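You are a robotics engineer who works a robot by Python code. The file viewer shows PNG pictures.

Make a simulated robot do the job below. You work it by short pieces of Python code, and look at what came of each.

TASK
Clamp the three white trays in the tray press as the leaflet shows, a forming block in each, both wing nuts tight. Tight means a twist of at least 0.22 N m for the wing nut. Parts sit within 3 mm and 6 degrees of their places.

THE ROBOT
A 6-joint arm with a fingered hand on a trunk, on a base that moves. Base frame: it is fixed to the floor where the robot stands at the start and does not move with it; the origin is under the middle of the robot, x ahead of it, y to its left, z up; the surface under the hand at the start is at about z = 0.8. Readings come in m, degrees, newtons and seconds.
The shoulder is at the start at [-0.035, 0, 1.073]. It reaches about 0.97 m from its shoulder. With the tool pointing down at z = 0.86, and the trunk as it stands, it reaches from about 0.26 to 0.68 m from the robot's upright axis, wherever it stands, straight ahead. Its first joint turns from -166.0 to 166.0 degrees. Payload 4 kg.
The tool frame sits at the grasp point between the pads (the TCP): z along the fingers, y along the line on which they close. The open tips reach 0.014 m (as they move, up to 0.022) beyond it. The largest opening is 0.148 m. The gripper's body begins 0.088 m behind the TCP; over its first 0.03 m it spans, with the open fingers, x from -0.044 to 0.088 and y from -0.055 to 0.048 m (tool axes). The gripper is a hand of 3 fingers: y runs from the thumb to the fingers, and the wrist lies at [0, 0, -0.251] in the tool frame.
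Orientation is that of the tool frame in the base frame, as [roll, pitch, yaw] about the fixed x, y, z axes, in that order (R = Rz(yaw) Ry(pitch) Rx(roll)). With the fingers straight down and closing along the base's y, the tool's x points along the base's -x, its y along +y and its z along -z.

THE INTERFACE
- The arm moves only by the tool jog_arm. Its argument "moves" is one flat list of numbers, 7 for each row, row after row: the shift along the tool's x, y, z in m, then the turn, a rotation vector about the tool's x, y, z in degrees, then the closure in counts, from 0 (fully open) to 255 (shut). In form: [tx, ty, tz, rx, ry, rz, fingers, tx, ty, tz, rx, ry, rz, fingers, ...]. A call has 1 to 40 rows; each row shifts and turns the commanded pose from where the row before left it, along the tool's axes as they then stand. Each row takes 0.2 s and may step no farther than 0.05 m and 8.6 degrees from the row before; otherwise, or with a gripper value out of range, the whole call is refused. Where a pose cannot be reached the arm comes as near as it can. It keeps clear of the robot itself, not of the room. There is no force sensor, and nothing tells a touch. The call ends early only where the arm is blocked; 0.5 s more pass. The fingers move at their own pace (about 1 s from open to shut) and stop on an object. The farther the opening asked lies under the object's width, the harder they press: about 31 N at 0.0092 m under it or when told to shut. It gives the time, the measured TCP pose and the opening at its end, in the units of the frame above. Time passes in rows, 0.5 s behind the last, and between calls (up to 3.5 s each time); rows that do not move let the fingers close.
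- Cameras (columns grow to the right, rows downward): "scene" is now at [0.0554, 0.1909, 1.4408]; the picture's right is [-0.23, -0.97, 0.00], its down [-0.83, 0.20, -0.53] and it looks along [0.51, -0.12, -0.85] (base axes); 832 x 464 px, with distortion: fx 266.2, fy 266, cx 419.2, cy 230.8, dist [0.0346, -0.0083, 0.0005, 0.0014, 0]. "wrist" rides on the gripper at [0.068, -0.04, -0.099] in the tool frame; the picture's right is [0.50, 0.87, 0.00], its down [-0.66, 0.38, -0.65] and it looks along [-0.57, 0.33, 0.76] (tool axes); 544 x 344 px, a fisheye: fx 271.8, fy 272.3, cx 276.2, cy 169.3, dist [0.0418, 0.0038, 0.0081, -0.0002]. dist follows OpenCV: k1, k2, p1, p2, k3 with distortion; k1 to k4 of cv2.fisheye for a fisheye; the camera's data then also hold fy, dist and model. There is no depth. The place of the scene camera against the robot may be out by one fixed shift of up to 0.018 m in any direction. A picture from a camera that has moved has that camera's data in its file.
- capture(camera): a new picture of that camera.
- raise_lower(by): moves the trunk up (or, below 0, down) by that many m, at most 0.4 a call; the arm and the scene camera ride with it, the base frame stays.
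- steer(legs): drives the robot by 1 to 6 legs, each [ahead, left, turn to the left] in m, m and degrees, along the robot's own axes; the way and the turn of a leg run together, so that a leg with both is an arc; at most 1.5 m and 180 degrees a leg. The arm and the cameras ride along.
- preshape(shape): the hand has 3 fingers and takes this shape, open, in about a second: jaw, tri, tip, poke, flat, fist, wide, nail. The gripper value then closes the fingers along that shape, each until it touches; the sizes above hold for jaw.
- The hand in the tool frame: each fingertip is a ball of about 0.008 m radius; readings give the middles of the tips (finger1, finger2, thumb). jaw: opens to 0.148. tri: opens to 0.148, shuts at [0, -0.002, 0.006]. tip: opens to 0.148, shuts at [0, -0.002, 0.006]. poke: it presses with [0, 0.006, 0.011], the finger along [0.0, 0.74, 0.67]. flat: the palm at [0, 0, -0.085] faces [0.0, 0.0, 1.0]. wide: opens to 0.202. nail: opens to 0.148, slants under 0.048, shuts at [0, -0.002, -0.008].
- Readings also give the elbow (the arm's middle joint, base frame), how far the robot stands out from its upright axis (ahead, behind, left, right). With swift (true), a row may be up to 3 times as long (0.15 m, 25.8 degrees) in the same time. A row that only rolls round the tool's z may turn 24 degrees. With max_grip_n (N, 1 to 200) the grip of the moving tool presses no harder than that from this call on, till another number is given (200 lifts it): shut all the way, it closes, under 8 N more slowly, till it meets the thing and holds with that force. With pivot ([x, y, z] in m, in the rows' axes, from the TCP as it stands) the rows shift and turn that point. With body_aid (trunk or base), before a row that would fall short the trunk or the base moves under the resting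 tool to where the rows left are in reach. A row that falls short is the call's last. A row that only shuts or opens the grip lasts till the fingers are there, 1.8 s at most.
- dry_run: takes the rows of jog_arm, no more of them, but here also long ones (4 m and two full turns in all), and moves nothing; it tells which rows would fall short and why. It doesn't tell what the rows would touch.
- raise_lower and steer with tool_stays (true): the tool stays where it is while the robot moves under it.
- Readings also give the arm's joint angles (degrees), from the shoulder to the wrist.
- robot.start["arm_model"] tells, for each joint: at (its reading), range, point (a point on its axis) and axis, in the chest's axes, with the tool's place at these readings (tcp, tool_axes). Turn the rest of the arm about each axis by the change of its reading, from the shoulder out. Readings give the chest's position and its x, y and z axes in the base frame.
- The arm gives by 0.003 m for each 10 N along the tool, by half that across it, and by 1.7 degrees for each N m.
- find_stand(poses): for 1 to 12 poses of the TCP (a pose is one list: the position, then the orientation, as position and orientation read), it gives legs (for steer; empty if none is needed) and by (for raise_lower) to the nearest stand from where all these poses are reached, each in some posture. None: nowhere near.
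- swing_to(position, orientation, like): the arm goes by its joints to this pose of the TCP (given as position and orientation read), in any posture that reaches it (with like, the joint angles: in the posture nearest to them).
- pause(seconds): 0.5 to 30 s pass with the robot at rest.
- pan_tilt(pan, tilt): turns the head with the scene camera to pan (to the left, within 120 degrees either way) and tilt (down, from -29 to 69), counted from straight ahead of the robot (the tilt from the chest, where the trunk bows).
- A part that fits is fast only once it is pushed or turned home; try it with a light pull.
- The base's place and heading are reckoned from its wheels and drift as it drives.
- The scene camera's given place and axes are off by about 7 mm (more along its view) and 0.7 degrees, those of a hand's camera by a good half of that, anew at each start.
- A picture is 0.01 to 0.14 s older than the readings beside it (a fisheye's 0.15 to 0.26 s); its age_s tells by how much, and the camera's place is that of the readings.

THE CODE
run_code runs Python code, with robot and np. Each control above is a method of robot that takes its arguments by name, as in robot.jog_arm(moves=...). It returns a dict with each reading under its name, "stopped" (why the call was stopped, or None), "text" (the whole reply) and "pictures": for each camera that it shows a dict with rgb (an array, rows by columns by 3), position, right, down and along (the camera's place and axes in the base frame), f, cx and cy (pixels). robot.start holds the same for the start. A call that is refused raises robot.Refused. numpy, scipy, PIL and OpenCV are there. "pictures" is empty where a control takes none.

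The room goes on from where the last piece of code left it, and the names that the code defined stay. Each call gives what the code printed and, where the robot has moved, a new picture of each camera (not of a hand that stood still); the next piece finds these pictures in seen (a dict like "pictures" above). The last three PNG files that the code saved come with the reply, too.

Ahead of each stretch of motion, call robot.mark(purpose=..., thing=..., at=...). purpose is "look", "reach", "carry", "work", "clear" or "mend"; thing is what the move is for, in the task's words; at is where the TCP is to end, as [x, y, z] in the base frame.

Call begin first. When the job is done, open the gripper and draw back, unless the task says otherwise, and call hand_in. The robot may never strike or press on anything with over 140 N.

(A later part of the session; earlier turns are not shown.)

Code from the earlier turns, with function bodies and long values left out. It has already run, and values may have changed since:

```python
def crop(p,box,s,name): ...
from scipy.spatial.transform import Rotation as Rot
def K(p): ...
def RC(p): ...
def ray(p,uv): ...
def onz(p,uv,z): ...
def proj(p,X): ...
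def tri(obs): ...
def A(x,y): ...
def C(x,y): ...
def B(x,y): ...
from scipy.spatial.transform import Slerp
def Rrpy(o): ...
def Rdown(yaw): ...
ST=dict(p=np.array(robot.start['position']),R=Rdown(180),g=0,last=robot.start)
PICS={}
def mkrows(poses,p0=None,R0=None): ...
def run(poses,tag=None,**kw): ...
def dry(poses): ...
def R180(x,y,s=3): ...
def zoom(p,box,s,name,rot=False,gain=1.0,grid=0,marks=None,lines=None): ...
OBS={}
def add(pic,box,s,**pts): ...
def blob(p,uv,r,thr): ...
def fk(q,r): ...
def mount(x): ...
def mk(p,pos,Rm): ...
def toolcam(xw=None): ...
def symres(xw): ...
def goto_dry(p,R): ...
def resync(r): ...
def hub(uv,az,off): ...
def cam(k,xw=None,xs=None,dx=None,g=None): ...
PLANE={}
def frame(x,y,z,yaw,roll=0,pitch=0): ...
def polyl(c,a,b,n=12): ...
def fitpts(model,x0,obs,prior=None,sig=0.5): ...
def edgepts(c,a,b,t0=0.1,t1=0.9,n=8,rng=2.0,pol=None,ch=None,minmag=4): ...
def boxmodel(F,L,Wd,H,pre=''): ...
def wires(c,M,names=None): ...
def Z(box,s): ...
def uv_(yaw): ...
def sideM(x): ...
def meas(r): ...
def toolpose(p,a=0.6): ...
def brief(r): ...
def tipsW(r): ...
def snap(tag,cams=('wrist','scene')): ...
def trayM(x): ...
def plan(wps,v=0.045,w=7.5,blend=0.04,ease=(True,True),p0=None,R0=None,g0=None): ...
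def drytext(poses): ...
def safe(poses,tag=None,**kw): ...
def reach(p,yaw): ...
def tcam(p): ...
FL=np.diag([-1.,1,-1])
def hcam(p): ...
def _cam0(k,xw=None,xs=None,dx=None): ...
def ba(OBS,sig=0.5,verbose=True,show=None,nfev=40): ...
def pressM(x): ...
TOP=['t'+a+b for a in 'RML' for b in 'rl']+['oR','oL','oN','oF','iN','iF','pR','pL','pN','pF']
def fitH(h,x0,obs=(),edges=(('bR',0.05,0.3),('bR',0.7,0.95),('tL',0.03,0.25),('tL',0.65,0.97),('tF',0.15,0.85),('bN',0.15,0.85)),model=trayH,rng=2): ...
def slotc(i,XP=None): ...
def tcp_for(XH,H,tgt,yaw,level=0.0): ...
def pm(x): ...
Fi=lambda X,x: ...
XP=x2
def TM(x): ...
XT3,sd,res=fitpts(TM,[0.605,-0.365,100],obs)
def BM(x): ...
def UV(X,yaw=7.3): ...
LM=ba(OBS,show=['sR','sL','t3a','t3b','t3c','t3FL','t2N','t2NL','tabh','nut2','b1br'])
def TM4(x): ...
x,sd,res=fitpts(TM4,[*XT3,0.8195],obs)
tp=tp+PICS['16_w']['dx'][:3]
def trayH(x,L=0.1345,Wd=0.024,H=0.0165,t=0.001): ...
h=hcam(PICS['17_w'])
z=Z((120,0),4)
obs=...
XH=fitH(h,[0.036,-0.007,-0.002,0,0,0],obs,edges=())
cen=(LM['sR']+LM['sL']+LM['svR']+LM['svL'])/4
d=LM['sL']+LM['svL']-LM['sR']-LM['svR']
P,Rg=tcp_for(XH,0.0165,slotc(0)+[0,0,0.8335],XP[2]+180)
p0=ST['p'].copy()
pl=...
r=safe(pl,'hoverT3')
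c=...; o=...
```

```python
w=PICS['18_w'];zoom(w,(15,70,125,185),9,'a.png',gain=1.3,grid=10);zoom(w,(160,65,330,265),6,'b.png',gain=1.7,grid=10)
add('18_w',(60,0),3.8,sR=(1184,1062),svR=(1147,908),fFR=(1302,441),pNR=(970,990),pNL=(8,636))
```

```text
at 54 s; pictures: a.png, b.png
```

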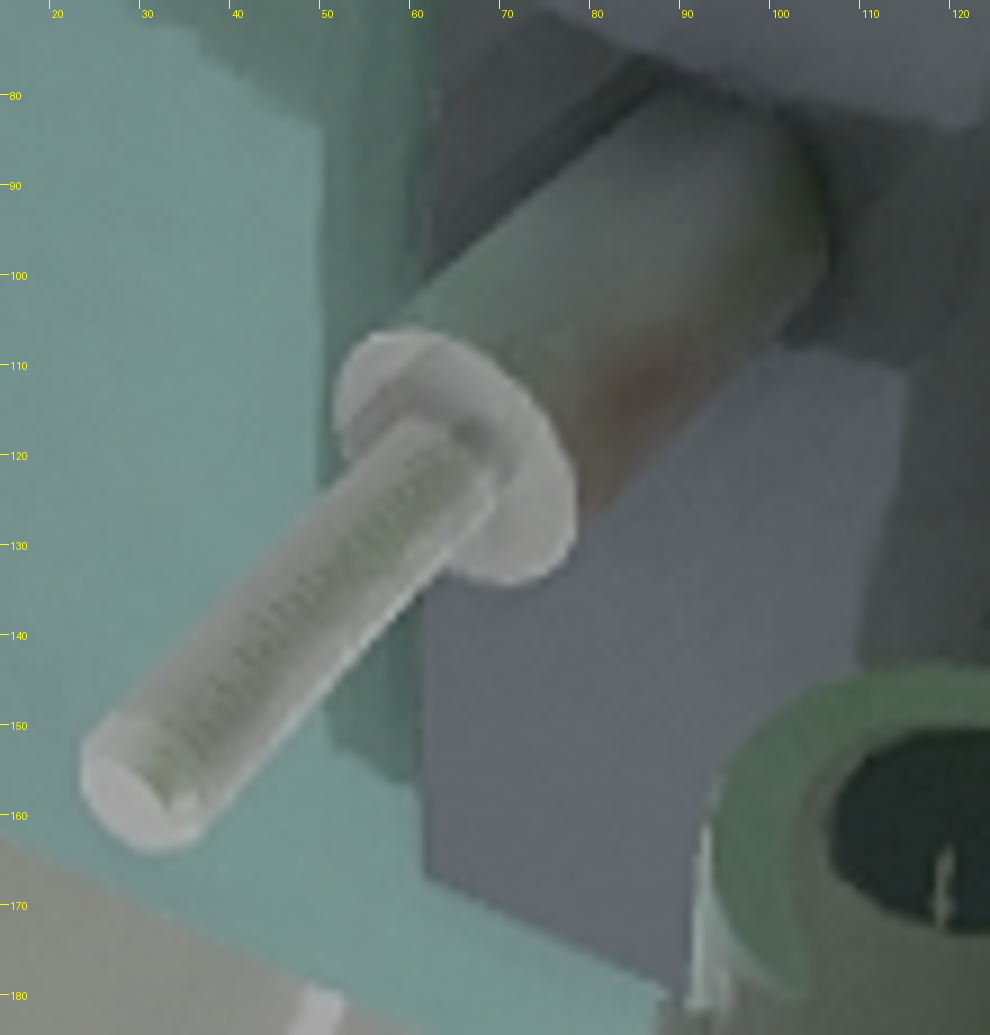

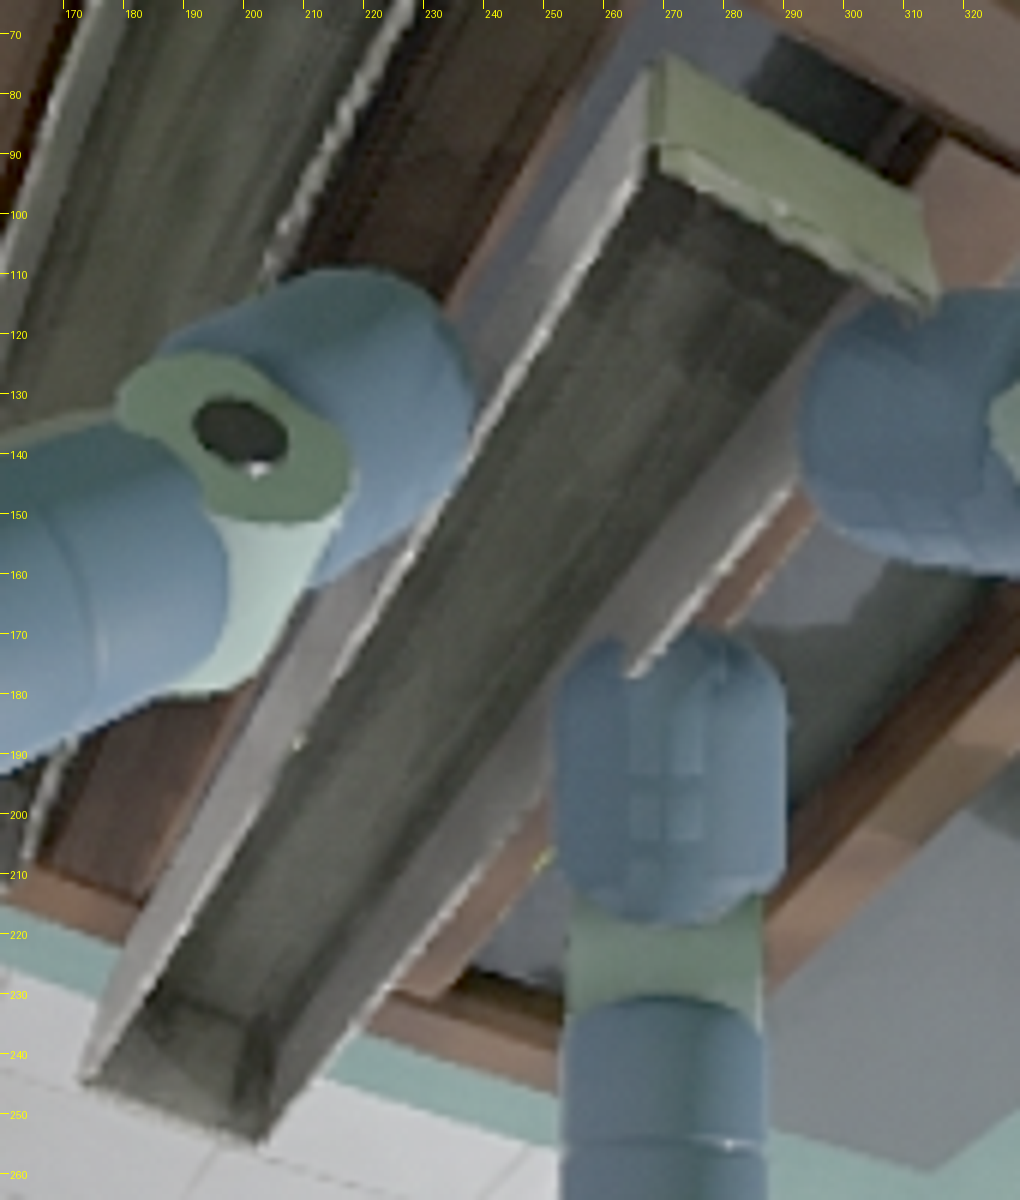

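```python
add('18_w',(15,70),9,sL=(126,802),svL=(456,456),pNL=(427,877))
LM=ba(OBS,show=['sR','sL','svR','svL','fFR'])
def setpress():
    cen=(LM['sR']+LM['sL']+LM['svR']+LM['svL'])/4;d=LM['sL']+LM['svL']-LM['sR']-LM['svR'];XP[:3]=[cen[0],cen[1],np.degrees(np.arctan2(d[1],d[0]))-90];print('press',XP[:3])
setpress()
h=hcam(PICS['18_w']);z=Z((160,65),6)
obs=[(h,'tFR',z(77,1083)),(h,'tFL',z(262,1148)),(h,'tNL',z(940,303)),(h,'tNR',z(655,140)),(h,'bNR',z(660,52)),(h,'bNL',z(920,203)),(h,'ibFL',z(275,1048)),(h,'tL',z(795,492)),(h,'tL',z(640,677)),(h,'tL',z(395,985)),(h,'bR',z(575,185))]
XH=fitH(h,XH,obs,edges=())
def truepose(k):
    p=PICS[k];tp,tR=toolpose(p);dx=p.get('dx',np.zeros(6));return tp+dx[:3],Rot.from_rotvec(dx[3:])*tR
def report(k,M,i,names=('bNR','bNL','bFR','bFL')):
    tp,tR=truepose(k);Rh=tR*Rot.from_matrix(FL)
    for n in names: print(n,Fi(tp+Rh.apply(M[n]),XP)-[0,i*XP[6],0])
    print('true-cmd mm',(tp-ST['p'])*1000,(tR*ST['R'].inv()).as_rotvec(degrees=True))
report('18_w',trayH(XH),0)
zoom(h,(160,65,330,265),6,'b.png',gain=1.7,grid=10,lines=wires(h,trayH(XH),['tR','tL','tN','tF','bR','bN']))
```

```text
cost 172.7 wrist mm [ 1.9232  2.7117 -0.017 ] +- [0.4158 0.3634 0.4998] deg [-0.3007  0.1899 -0.1451] +- [0.0865 0.081  0.0641]
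scene mm [ -0.2366  -9.196  -16.3704] +- [1.7989 1.8011 1.6336] deg [-0.3635  0.0091  0.2752] grp {0: array([-0.002 ,  0.0014, -0.0111]), 1: array([-0.0005,  0.0008, -0.0111]), 2: array([0., 0., 0.])}
sym [ 0.2 -0.3  0.  -0.4 -0.1 -0.2 -0.9]
0_s rms 0.33 {} [-0.5 -1.4  0.1] [-0.01  0.04  0.07]
0_w rms 0.4 {'fFR': [-0.0, 1.3]} [ 0.6 -0.1  0.5] [ 0.11 -0.04 -0.13]
11_s rms 0.49 {'pFL': [1.6, 0.2], 'pNL': [1.1, 0.9]} [-0.5  1.8 -1.3] [0.07 0.08 0.  ]
11_w rms 0.51 {'b3bl': [0.6, -1.3]} [-0.1 -0.1 -0.1] [-0.06  0.06  0.02]
12_w rms 0.44 {'tNL': [-0.9, 1.3]} [-0.2 -0.3  0.3] [-0.07 -0.08 -0.01]
13_w rms 0.27 {} [0.1 0.  0. ] [0.03 0.01 0.1 ]
14_w rms 0.21 {} [ 0.  -0.1 -0.1] [-0.03 -0.03 -0.03]
15_w rms 0.4 {'svL': [-0.2, -1.5]} [ 0.4  0.2 -4. ] [0.06 0.06 0.09]
16_w rms 0.43 {} [ 0.2 -0.   0.7] [ 0.12  0.04 -0.13]
18_w rms 0.21 {} [-0.3  0.2  0.5] [ 0.02  0.03 -0.06]
2_s rms 0.28 {} [-1.9 -1.3  1.2] [-0.05  0.04 -0.07]
2_w rms 0.45 {'b3bl': [1.2, 0.2]} [-0.7  0.2 -0.2] [0.1  0.14 0.23]
3_s rms 0.41 {'pFR': [-0.5, -1.5], 'pNL': [-0.6, -1.6]} [ 2.2  0.6 -0.4] [ 0.01  0.   -0.05]
3_w rms 0.34 {'t3c': [1.1, -0.0]} [ 0.1  0.  -0.2] [ 0.05  0.06 -0.06]
4_w rms 0.3 {} [ 0.4 -0.2  0. ] [-0.04 -0.13 -0.03]
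5_w rms 0.44 {'pn': [1.5, 0.5], 'cuD': [0.1, -1.1]} [-0.1 -0.   0.5] [0.04 0.03 0.06]
6_w rms 0.5 {'nut2': [0.0, 1.4]} [-0.3  0.  -0.1] [-0.05 -0.11 -0.  ]
7_w rms 0.25 {} [ 0.   0.2 -0.5] [-0.03  0.1  -0.07]
sR [0.2678 0.3473 0.8764] [0.4 0.5 0.7]
sL [0.2433 0.5461 0.8763] [0.4 0.4 0.7]
fFR [0.3433 0.3892 0.8202] [0.5 0.4 0.8]
svR [0.2679 0.3478 0.8445] [0.4 0.5 0.7]
svL [0.2437 0.5462 0.8444] [0.4 0.4 0.7]
press [0.2557 0.4469 6.9901]
inhand [ 0.0364 -0.007  -0.0027 -1.5843  0.8418 -0.4931] [0.0003 0.0002 0.0005 0.122  0.6407 0.3356] rms 0.44 24
bNR [0.0652 0.0113 0.8317]
bNL [ 0.0645 -0.0127  0.8321]
bFR [-0.0692  0.0154  0.8329]
bFL [-0.0699 -0.0086  0.8333]
true-cmd mm [-0.9994  0.3272 -0.0266] [-0.108   0.0142  0.017 ]
at 54 s; pictures: b.png
```

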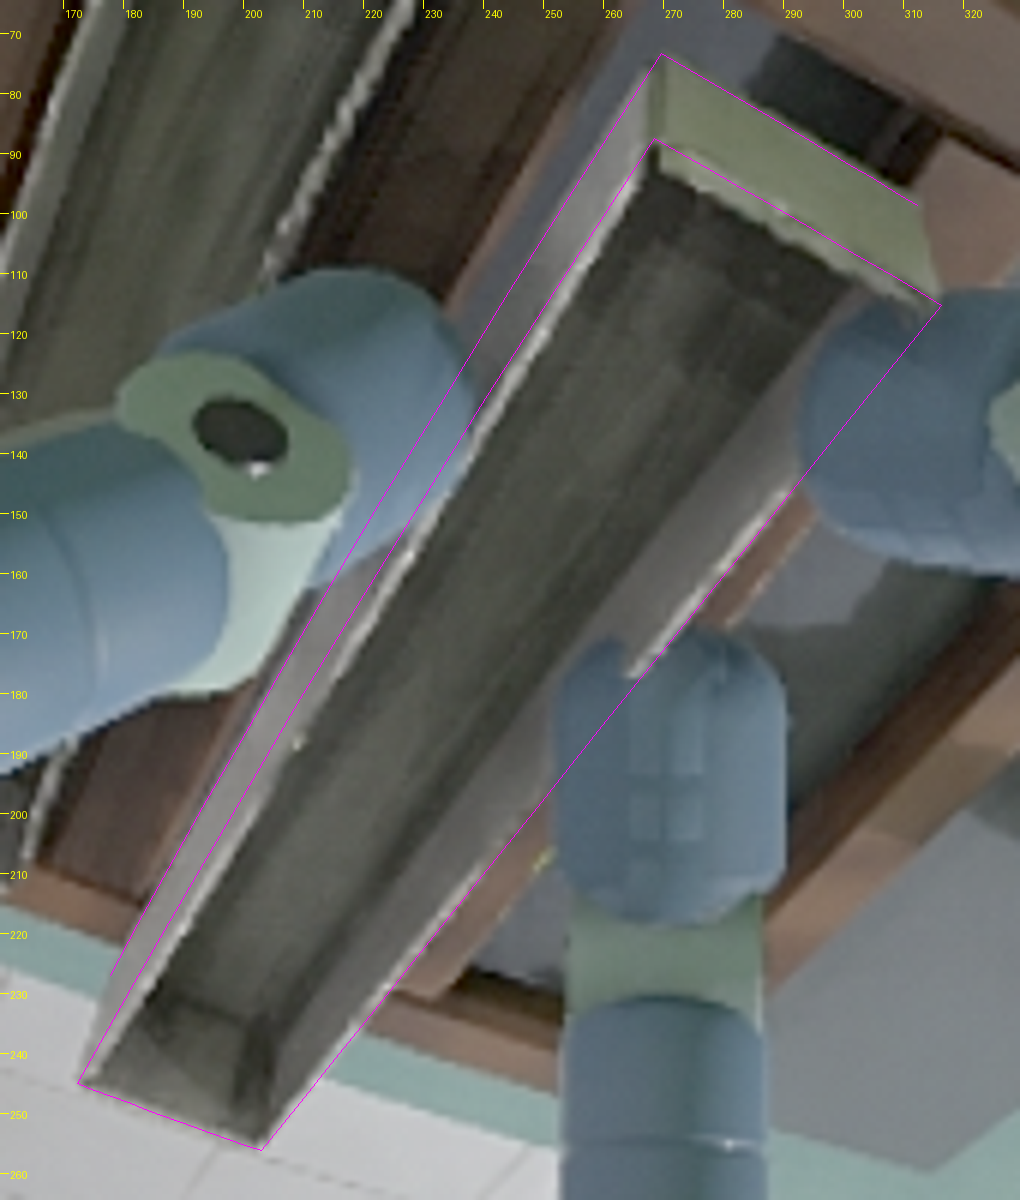

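```python
tp,tR=truepose('18_w');off=tp-ST['p']
P,Rg=tcp_for(XH,0.0165,slotc(0)+[0,0,0.8228],XP[2]+180);P=P-off*0.8;print(P,Rg.as_euler('xyz',degrees=True))
robot.mark(purpose='carry',thing='white tray',at=[float(P[0]),float(P[1]),0.833])
p0=ST['p'];Rm=Slerp([0,1],Rot.concatenate([ST['R'],Rg]))
pl=[(np.r_[(p0+(P-p0)*a)[:2],p0[2]+(P[2]-p0[2])*b],Rm(a),255) for a,b in ((0.5,0.2),(1,0.55),(1,0.9),(1,1))]
r=safe(pl,'hoverT3b');o=snap('19',cams=('wrist',))
c=cam('19_w');h=hcam(PICS['19_w'])
zoom(c,(130,0,420,280),5,'a.png',gain=1.7,grid=10,lines=wires(c,pressM(XP),['tMr','tMl','iN','iF'])+wires(h,trayH(XH),['tR','tL','tN','tF','bR','bN']))
zoom(c,(130,0,420,280),5,'b.png',gain=1.7,grid=10)
```

```text
[0.2937 0.4453 0.842 ] [-180.        0.        8.5743]
t 54.8 stop None pos [0.2927 0.4452 0.841 ] ori [179.8   0.    8.7] open 0.0284 q [-37.3, 32.8, 0.0, 99.5, -9.2, 40.5, 150.1]
   err mm [-1.  -0.1 -1. ] deg [-0.2 -0.   0.2] tips [[0.0192, 0.0111, 0.0054], [-0.0146, 0.0095, 0.0048], [0.0001, -0.0244, 0.0068]] chest [0.0157, -0.0265, 1.0781]
at 55 s; pictures: scene, wrist, a.png, b.png
```

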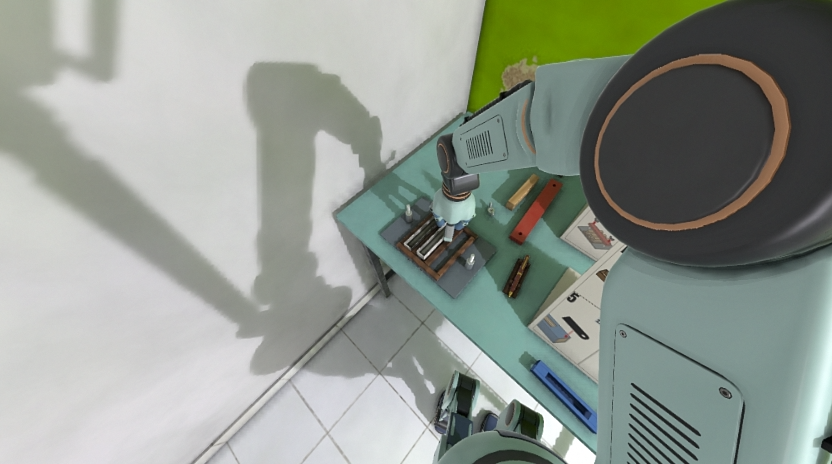

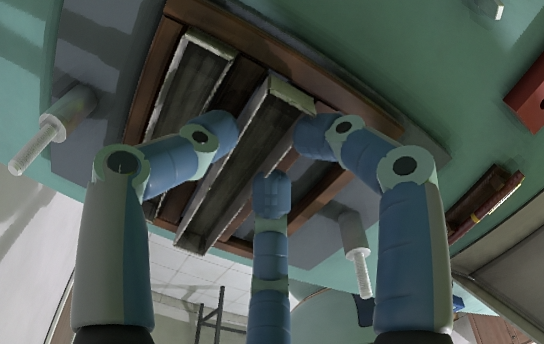

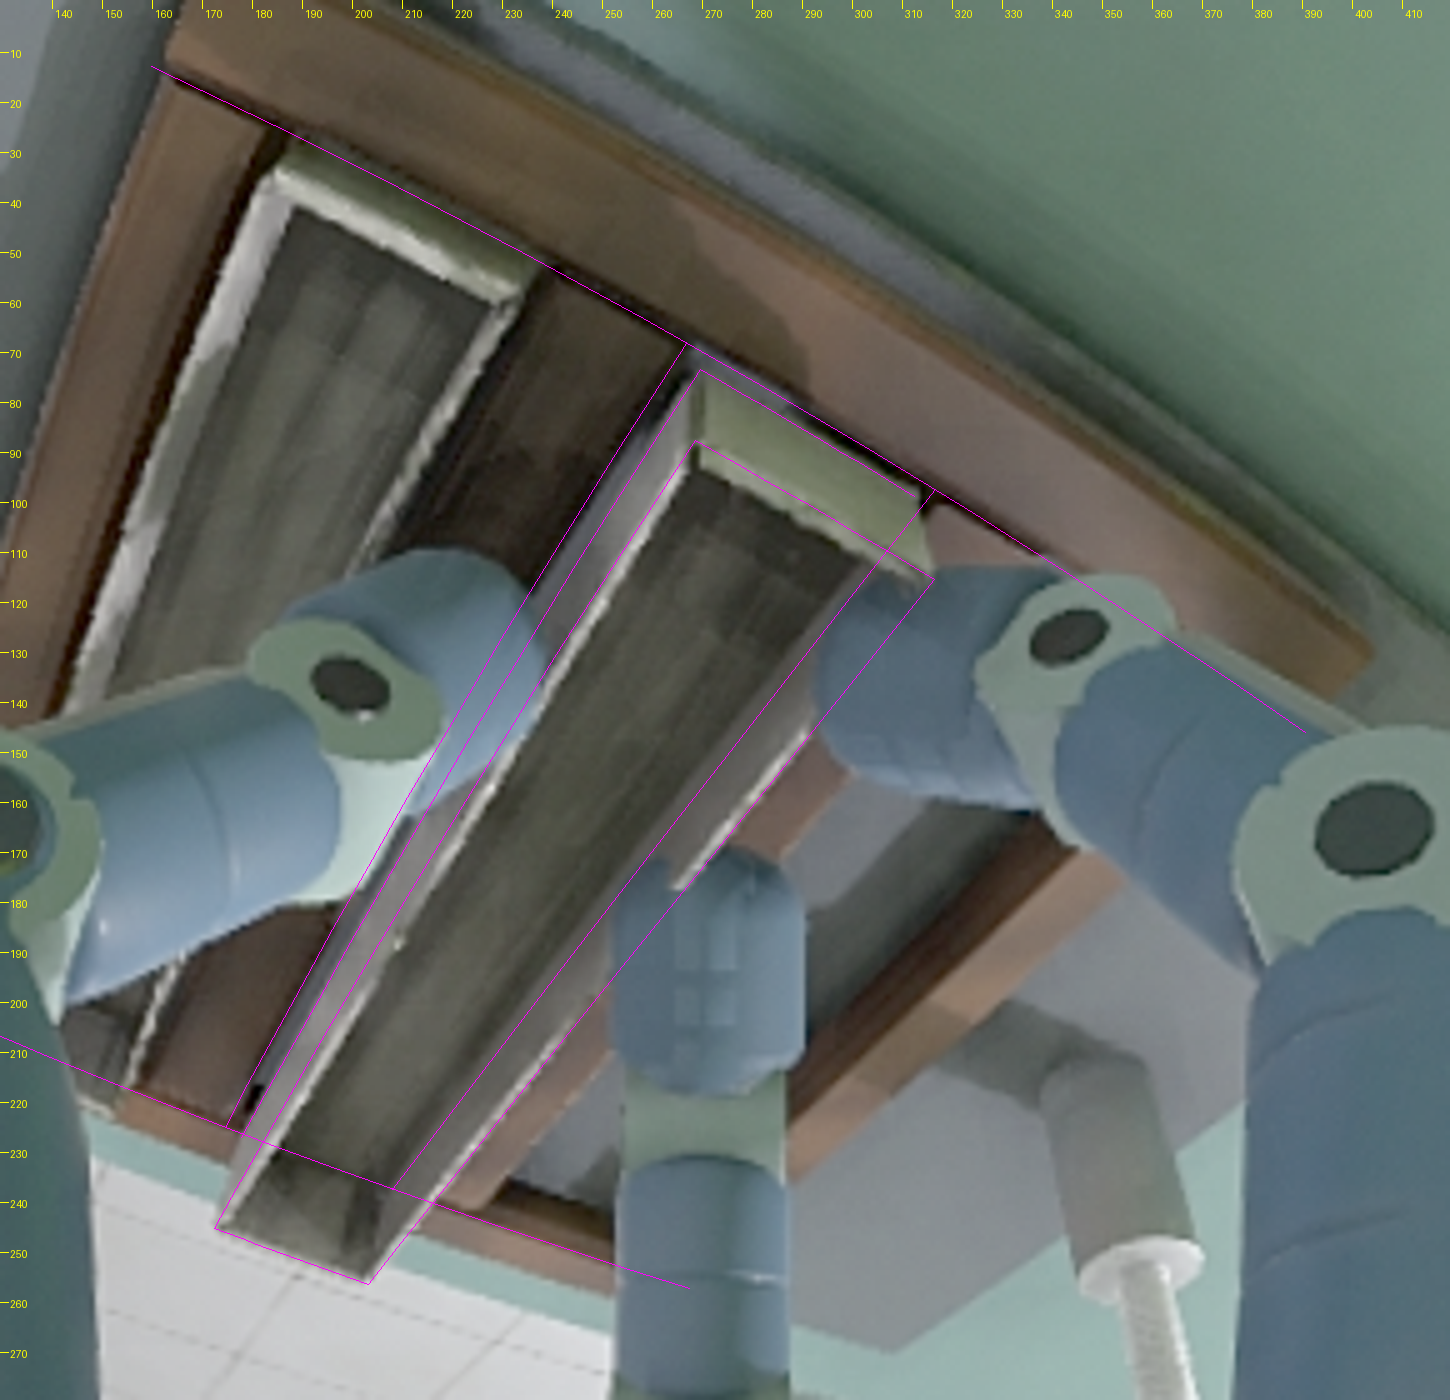

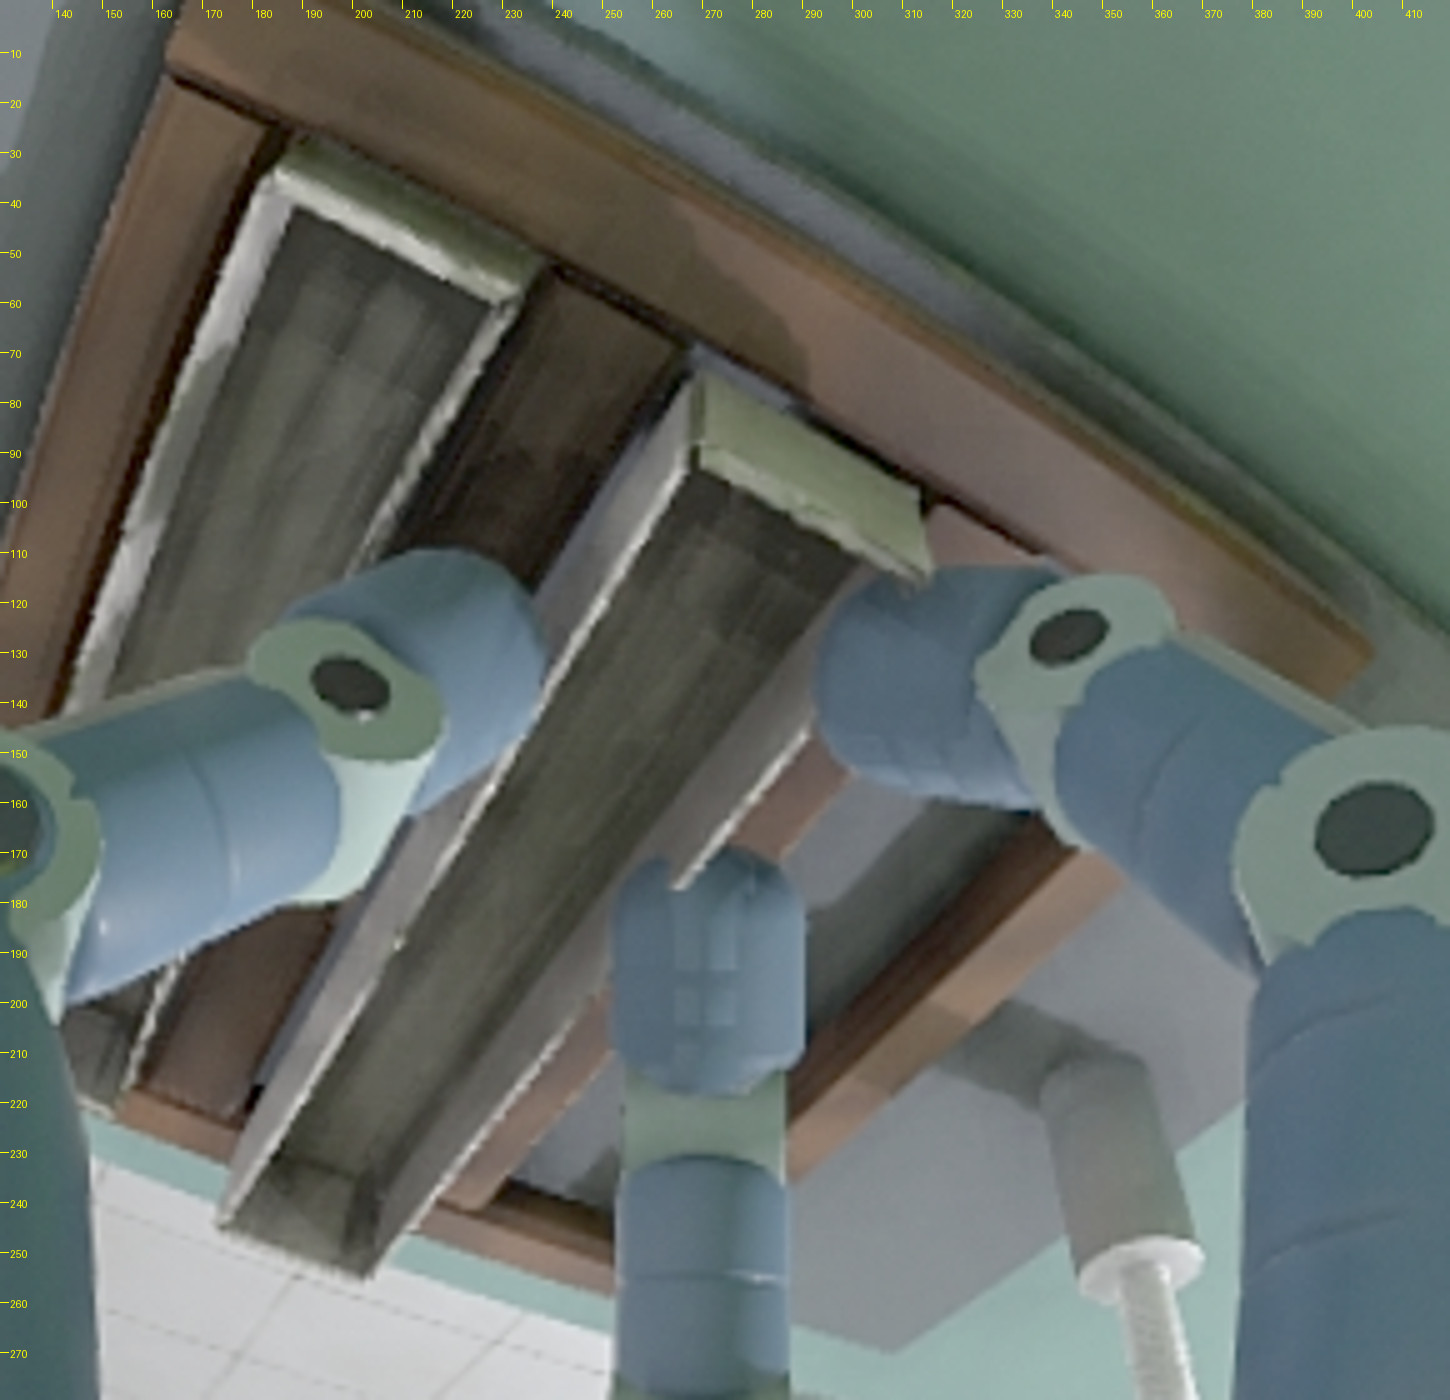

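```python
P=ST['p'].copy();Rg=ST['R'];ty=Rg.apply([0,1,0])
robot.mark(purpose='carry',thing='white tray',at=[float(P[0]),float(P[1]),0.8345])
pl=[(np.r_[P[:2],zz],Rg,255) for zz in (0.8395,0.837,0.8352,0.8345)]
r=safe(pl,'insT3');o=snap('20',cams=('wrist',));h=hcam(PICS['20_w'])
zoom(h,(130,0,420,280),4,'b.png',gain=1.7,grid=10,lines=wires(h,trayH(XH),['tR','tL','tN','tF']))
x=fitH(h,XH,edges=(('itR',0.02,0.15),('itR',0.5,0.95),('tL',0.6,0.97),('tF',0.15,0.85),('itN',0.1,0.6)),rng=2.5)
```

```text
t 56.1 stop None pos [0.2928 0.445  0.8346] ori [179.9  -0.1   8.8] open 0.0306 q [-37.3, 33.5, 0.0, 99.6, -9.4, 39.5, 150.3]
   err mm [-0.9 -0.3  0.1] deg [-0.1 -0.1  0.2] tips [[0.0178, 0.0112, 0.0046], [-0.0146, 0.0095, 0.0048], [0.0001, -0.0234, 0.0061]] chest [0.0156, -0.0266, 1.0781]
inhand [ 0.0408 -0.0068 -0.0074 -2.6775 -3.6699 -4.0307] [0.0017 0.0007 0.0026 0.3177 2.0644 1.4572] rms 0.51 26
at 56 s; pictures: scene, wrist, b.png
```

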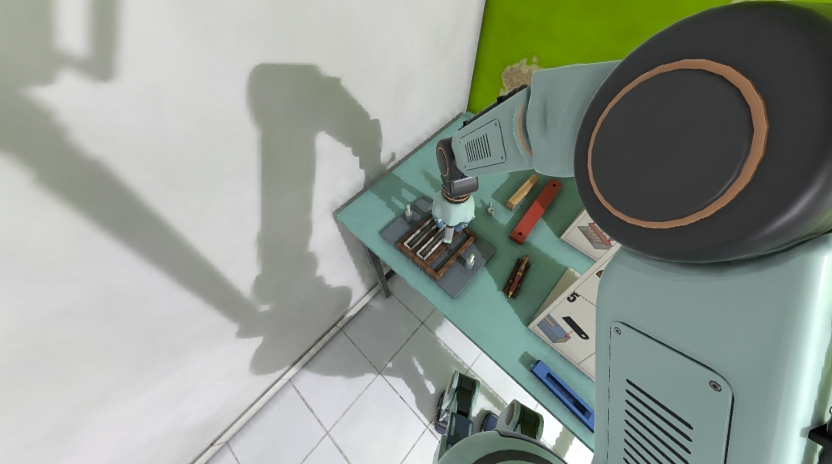

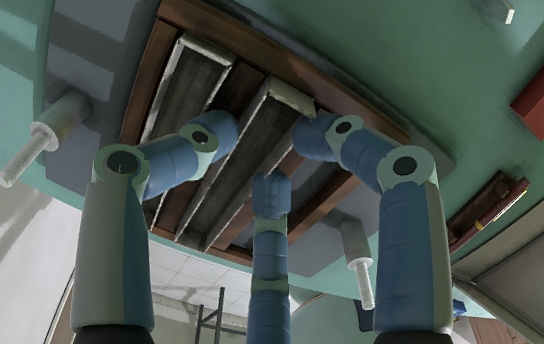

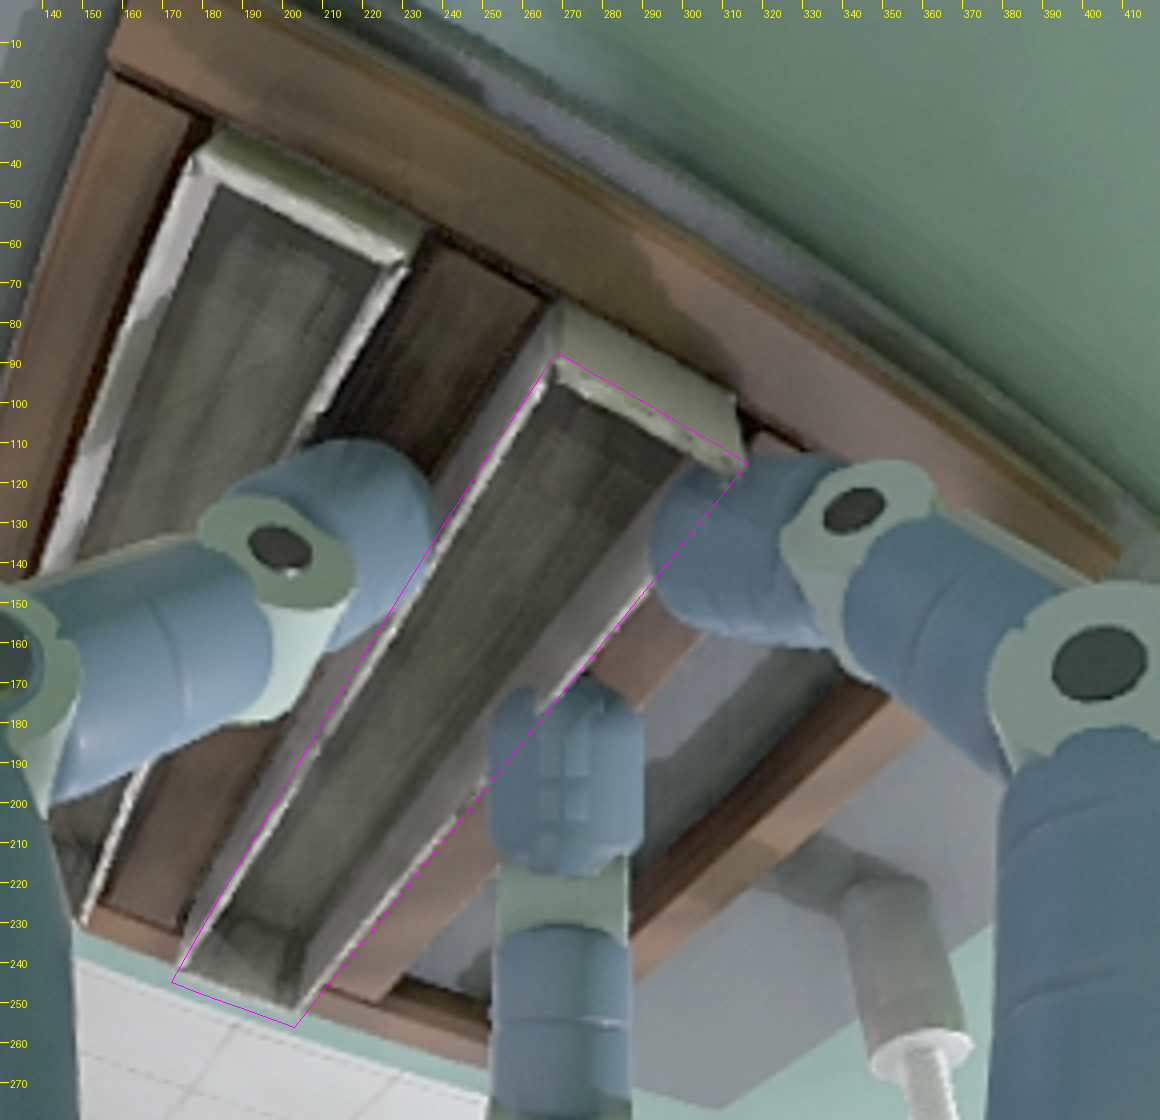

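```python
P=ST['p'].copy();Rg=ST['R'];ty=Rg.apply([0,1,0]);Q=P+ty*0.0012
robot.mark(purpose='clear',thing='white tray',at=[float(Q[0]),float(Q[1]),0.89])
pl=[(P,Rg,181),(Q,Rg,181),(Q,Rg,181)]+[(np.r_[Q[:2],zz],Rg,181) for zz in (0.838,0.846,0.862,0.88,0.89,0.892)]
r=safe(pl,'relT3');o=snap('21')
c=cam('21_w')
def seatM(i,du=0,dv=0): s=frame(XP[0],XP[1],0,XP[2])([du,i*XP[6]+dv,0]);return boxmodel(frame(s[0],s[1],0.8275,XP[2]),0.1345,0.024,0.0165)
zoom(c,(100,0,440,260),4.3,'a.png',gain=1.6,grid=10,lines=wires(c,seatM(0),['tR','tL','tN','tF'])+wires(c,seatM(1),['tR','tL','tN','tF']))
```

```text
t 58.8 stop None pos [0.2924 0.4436 0.8918] ori [179.9  -0.    8.8] open 0.0443 q [-37.9, 27.7, 0.0, 98.8, -8.4, 46.2, 149.4]
   err mm [-1.4 -0.6 -0.2] deg [-0.1 -0.   0.2] tips [[0.025, 0.0145, 0.0061], [-0.0252, 0.0138, 0.0052], [0.0003, -0.0296, 0.0061]] chest [0.0157, -0.0266, 1.0781]
at 59 s; pictures: scene, wrist, a.png
```

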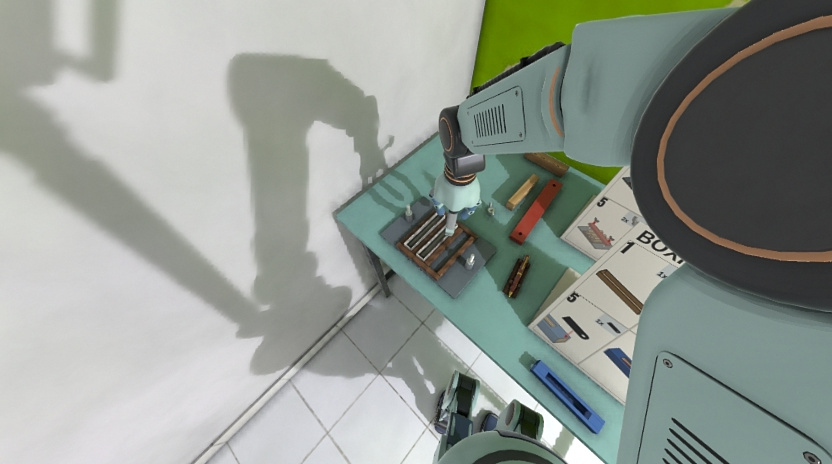

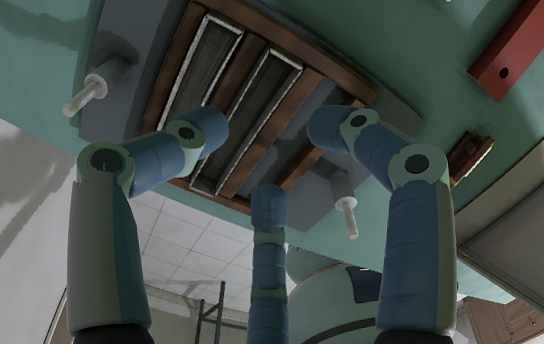

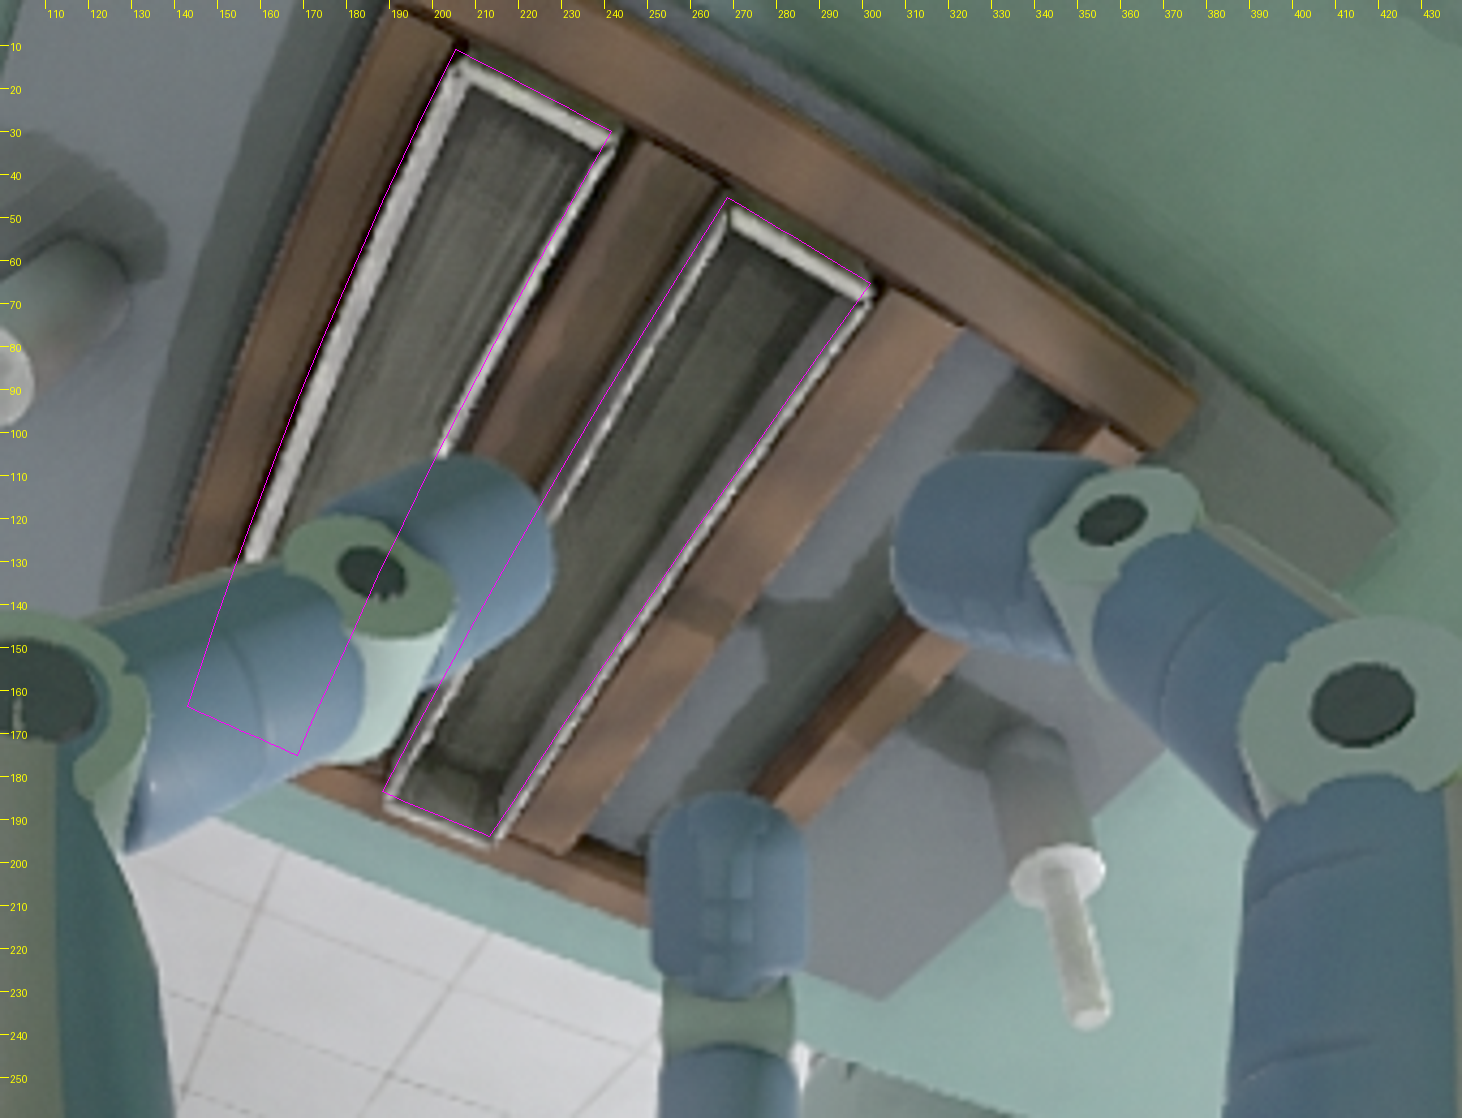

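```python
ST['p']=ST['p']+np.array([-0.0006,-0.0002,0])
c16=cam('16_w');z=Z((225,130),6.5)
obs=[(cam(k),n,OBS[m][k]) for n,m in (('tNR','t2N'),('tNL','t2NL'),('tFR','t2FR'),('tFL','t2FL')) for k in OBS[m]]+[(c16,'bFR',z(366,396)),(c16,'bNR',z(1063,712))]
XT2,sd,res=fitpts(TM4,[0.489,-0.347,7,0.818],obs);print(XT2,res.round(1))
eu,ev=uv_(XT2[2]);G2=np.array([XT2[0],XT2[1],0])-eu*0.038+ev*0.006;psi=XT2[2]+180
robot.mark(purpose='reach',thing='white tray',at=[float(G2[0]),float(G2[1]),0.8185])
pl=plan([((0.31,0.41,1.0),Rdown(27),145),((0.39,0.21,1.125),Rdown(65),None),((0.43,-0.05,1.13),Rdown(107),None),((0.43,-0.31,1.12),Rdown(148),None),((0.44,-0.352,0.98),Rdown(175),None),(G2+[0,0,0.905],Rdown(psi),None,0.03),(G2+[0,0,0.876],None,None,0.012)],v=0.048,w=8.4,blend=0.07)
print(len(pl));r=safe(pl,'toT2')
if r:
    o=snap('22');c=cam('22_w')
    zoom(c,(100,0,420,300),4,'a.png',gain=1.2,grid=10,lines=wires(c,TM4(XT2),['tR','tL','tN','tF']),marks=proj(c,[LM[n] for n in('tabh','liNL','brN','liFR')]))
```

```text
[ 0.4894 -0.3475  6.8711  0.8182] [-0.   0.1  0.2 -0.6 -0.  -1.1  0.2 -0.2  0.2  0.2 -0.6  0.   0.   1.2
 -0.2 -0.3  0.2  0.2  0.2 -0.4  0.1  0.7 -0.6  0.7  0.2 -0.2 -1.7 -1.4
  0.2  0.2]
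28
t 64.7 stop None pos [ 0.4523 -0.346   0.8761] ori [ 180.     0.2 -173. ] open 0.0632 q [65.1, 33.2, 0.0, 98.2, 12.6, 45.1, -145.9]
   err mm [1.3 0.  0.1] deg [ 0.  -0.2  0.1] tips [[0.0338, 0.0208, 0.0056], [-0.0338, 0.0203, 0.0068], [0.0005, -0.0405, 0.0055]] chest [0.0157, -0.0266, 1.0781]
at 65 s; pictures: scene, wrist, a.png
```

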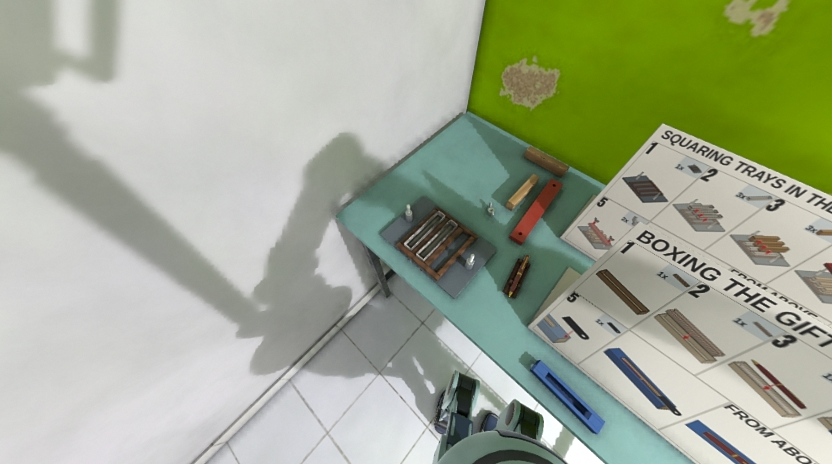

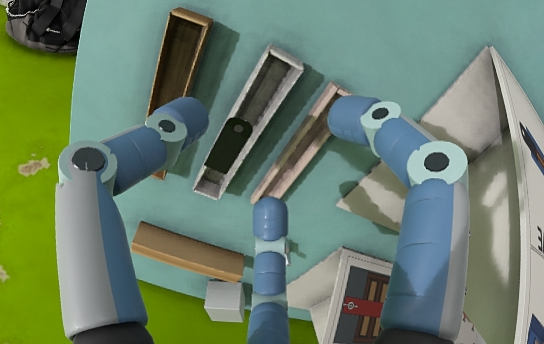

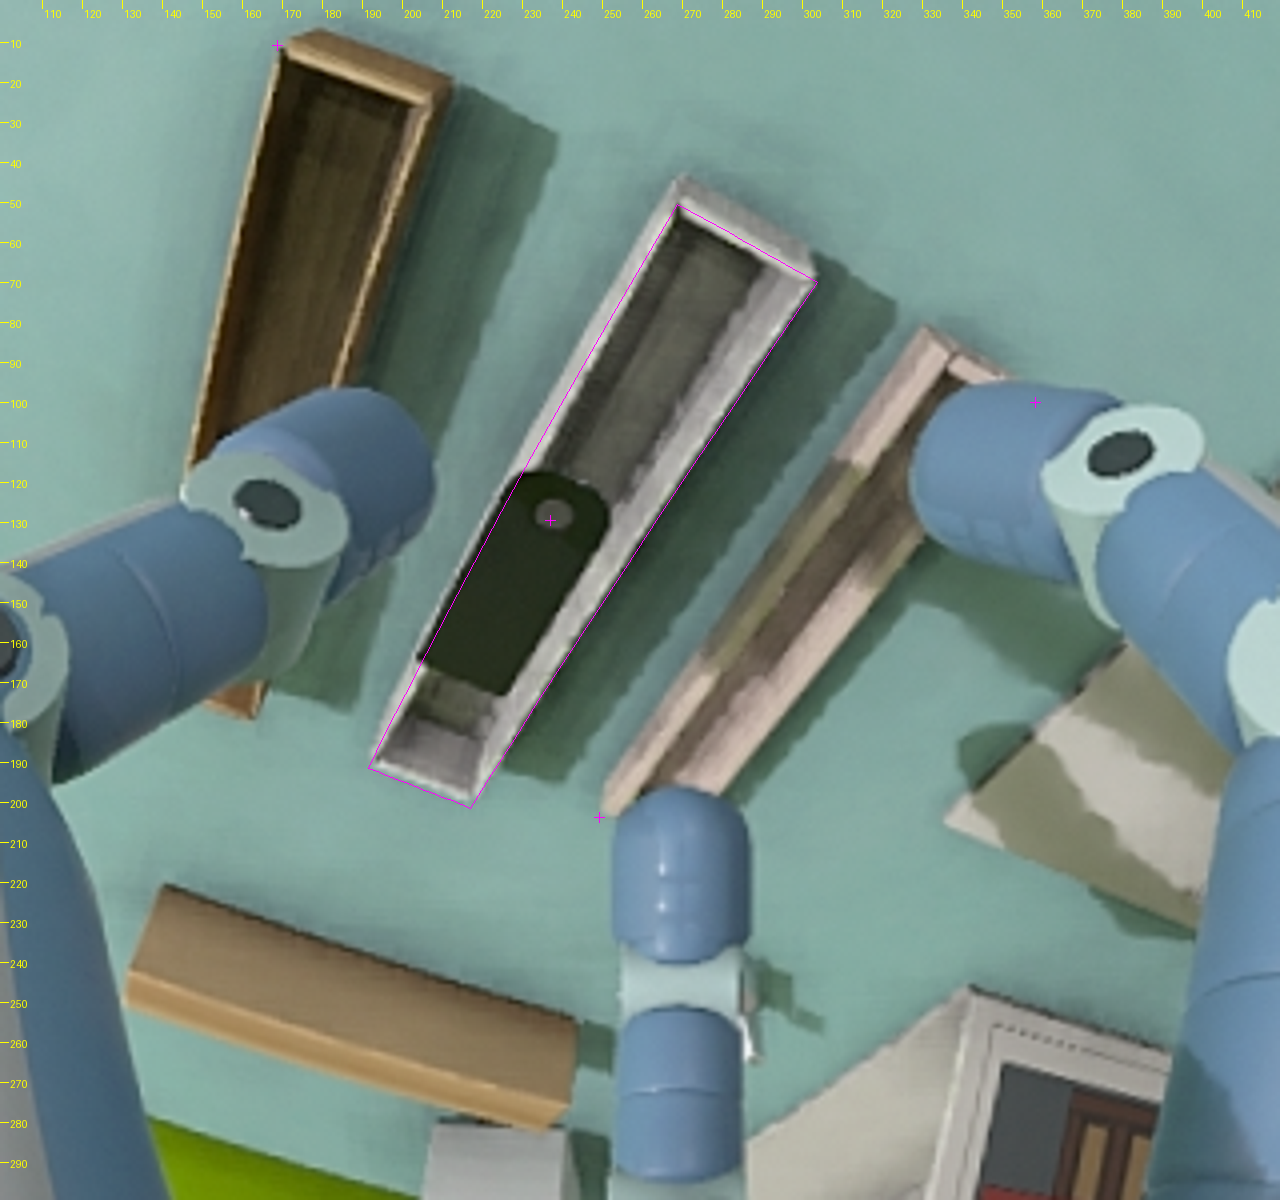

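```python
P=ST['p'].copy()+ev*0.0005;Rg=ST['R']
robot.mark(purpose='reach',thing='white tray',at=[float(P[0]),float(P[1]),0.819])
pl=[(np.r_[P[:2],zz],Rg,145) for zz in (0.871,0.861,0.851,0.841,0.832,0.825,0.821,0.819,0.819)]+[(np.r_[P[:2],0.819],Rg,255)]
r=safe(pl,'gripT2',max_grip_n=5);print(tipsW(r));o=snap('23',cams=('wrist',))
zoom(o['wrist'],(120,0,440,300),4,'a.png',gain=1.2,grid=10,marks=proj(toolcam(),r['fingertips']))
```

```text
t 68.2 stop None pos [ 0.4527 -0.3451  0.8197] ori [-180.     0.2 -173. ] open 0.0316 q [64.1, 38.9, 0.0, 99.0, 14.2, 38.6, -147.1]
   err mm [1.8 0.5 0.7] deg [ 0.  -0.2  0.1] tips [[0.0186, 0.0109, 0.0064], [-0.0153, 0.0106, 0.0077], [0.0005, -0.0294, 0.0066]] chest [0.0157, -0.0265, 1.0781]
[[ 0.4329 -0.3365  0.8133]
 [ 0.4666 -0.3327  0.812 ]
 [ 0.4558 -0.3743  0.8131]]
at 68 s; pictures: scene, wrist, a.png
```

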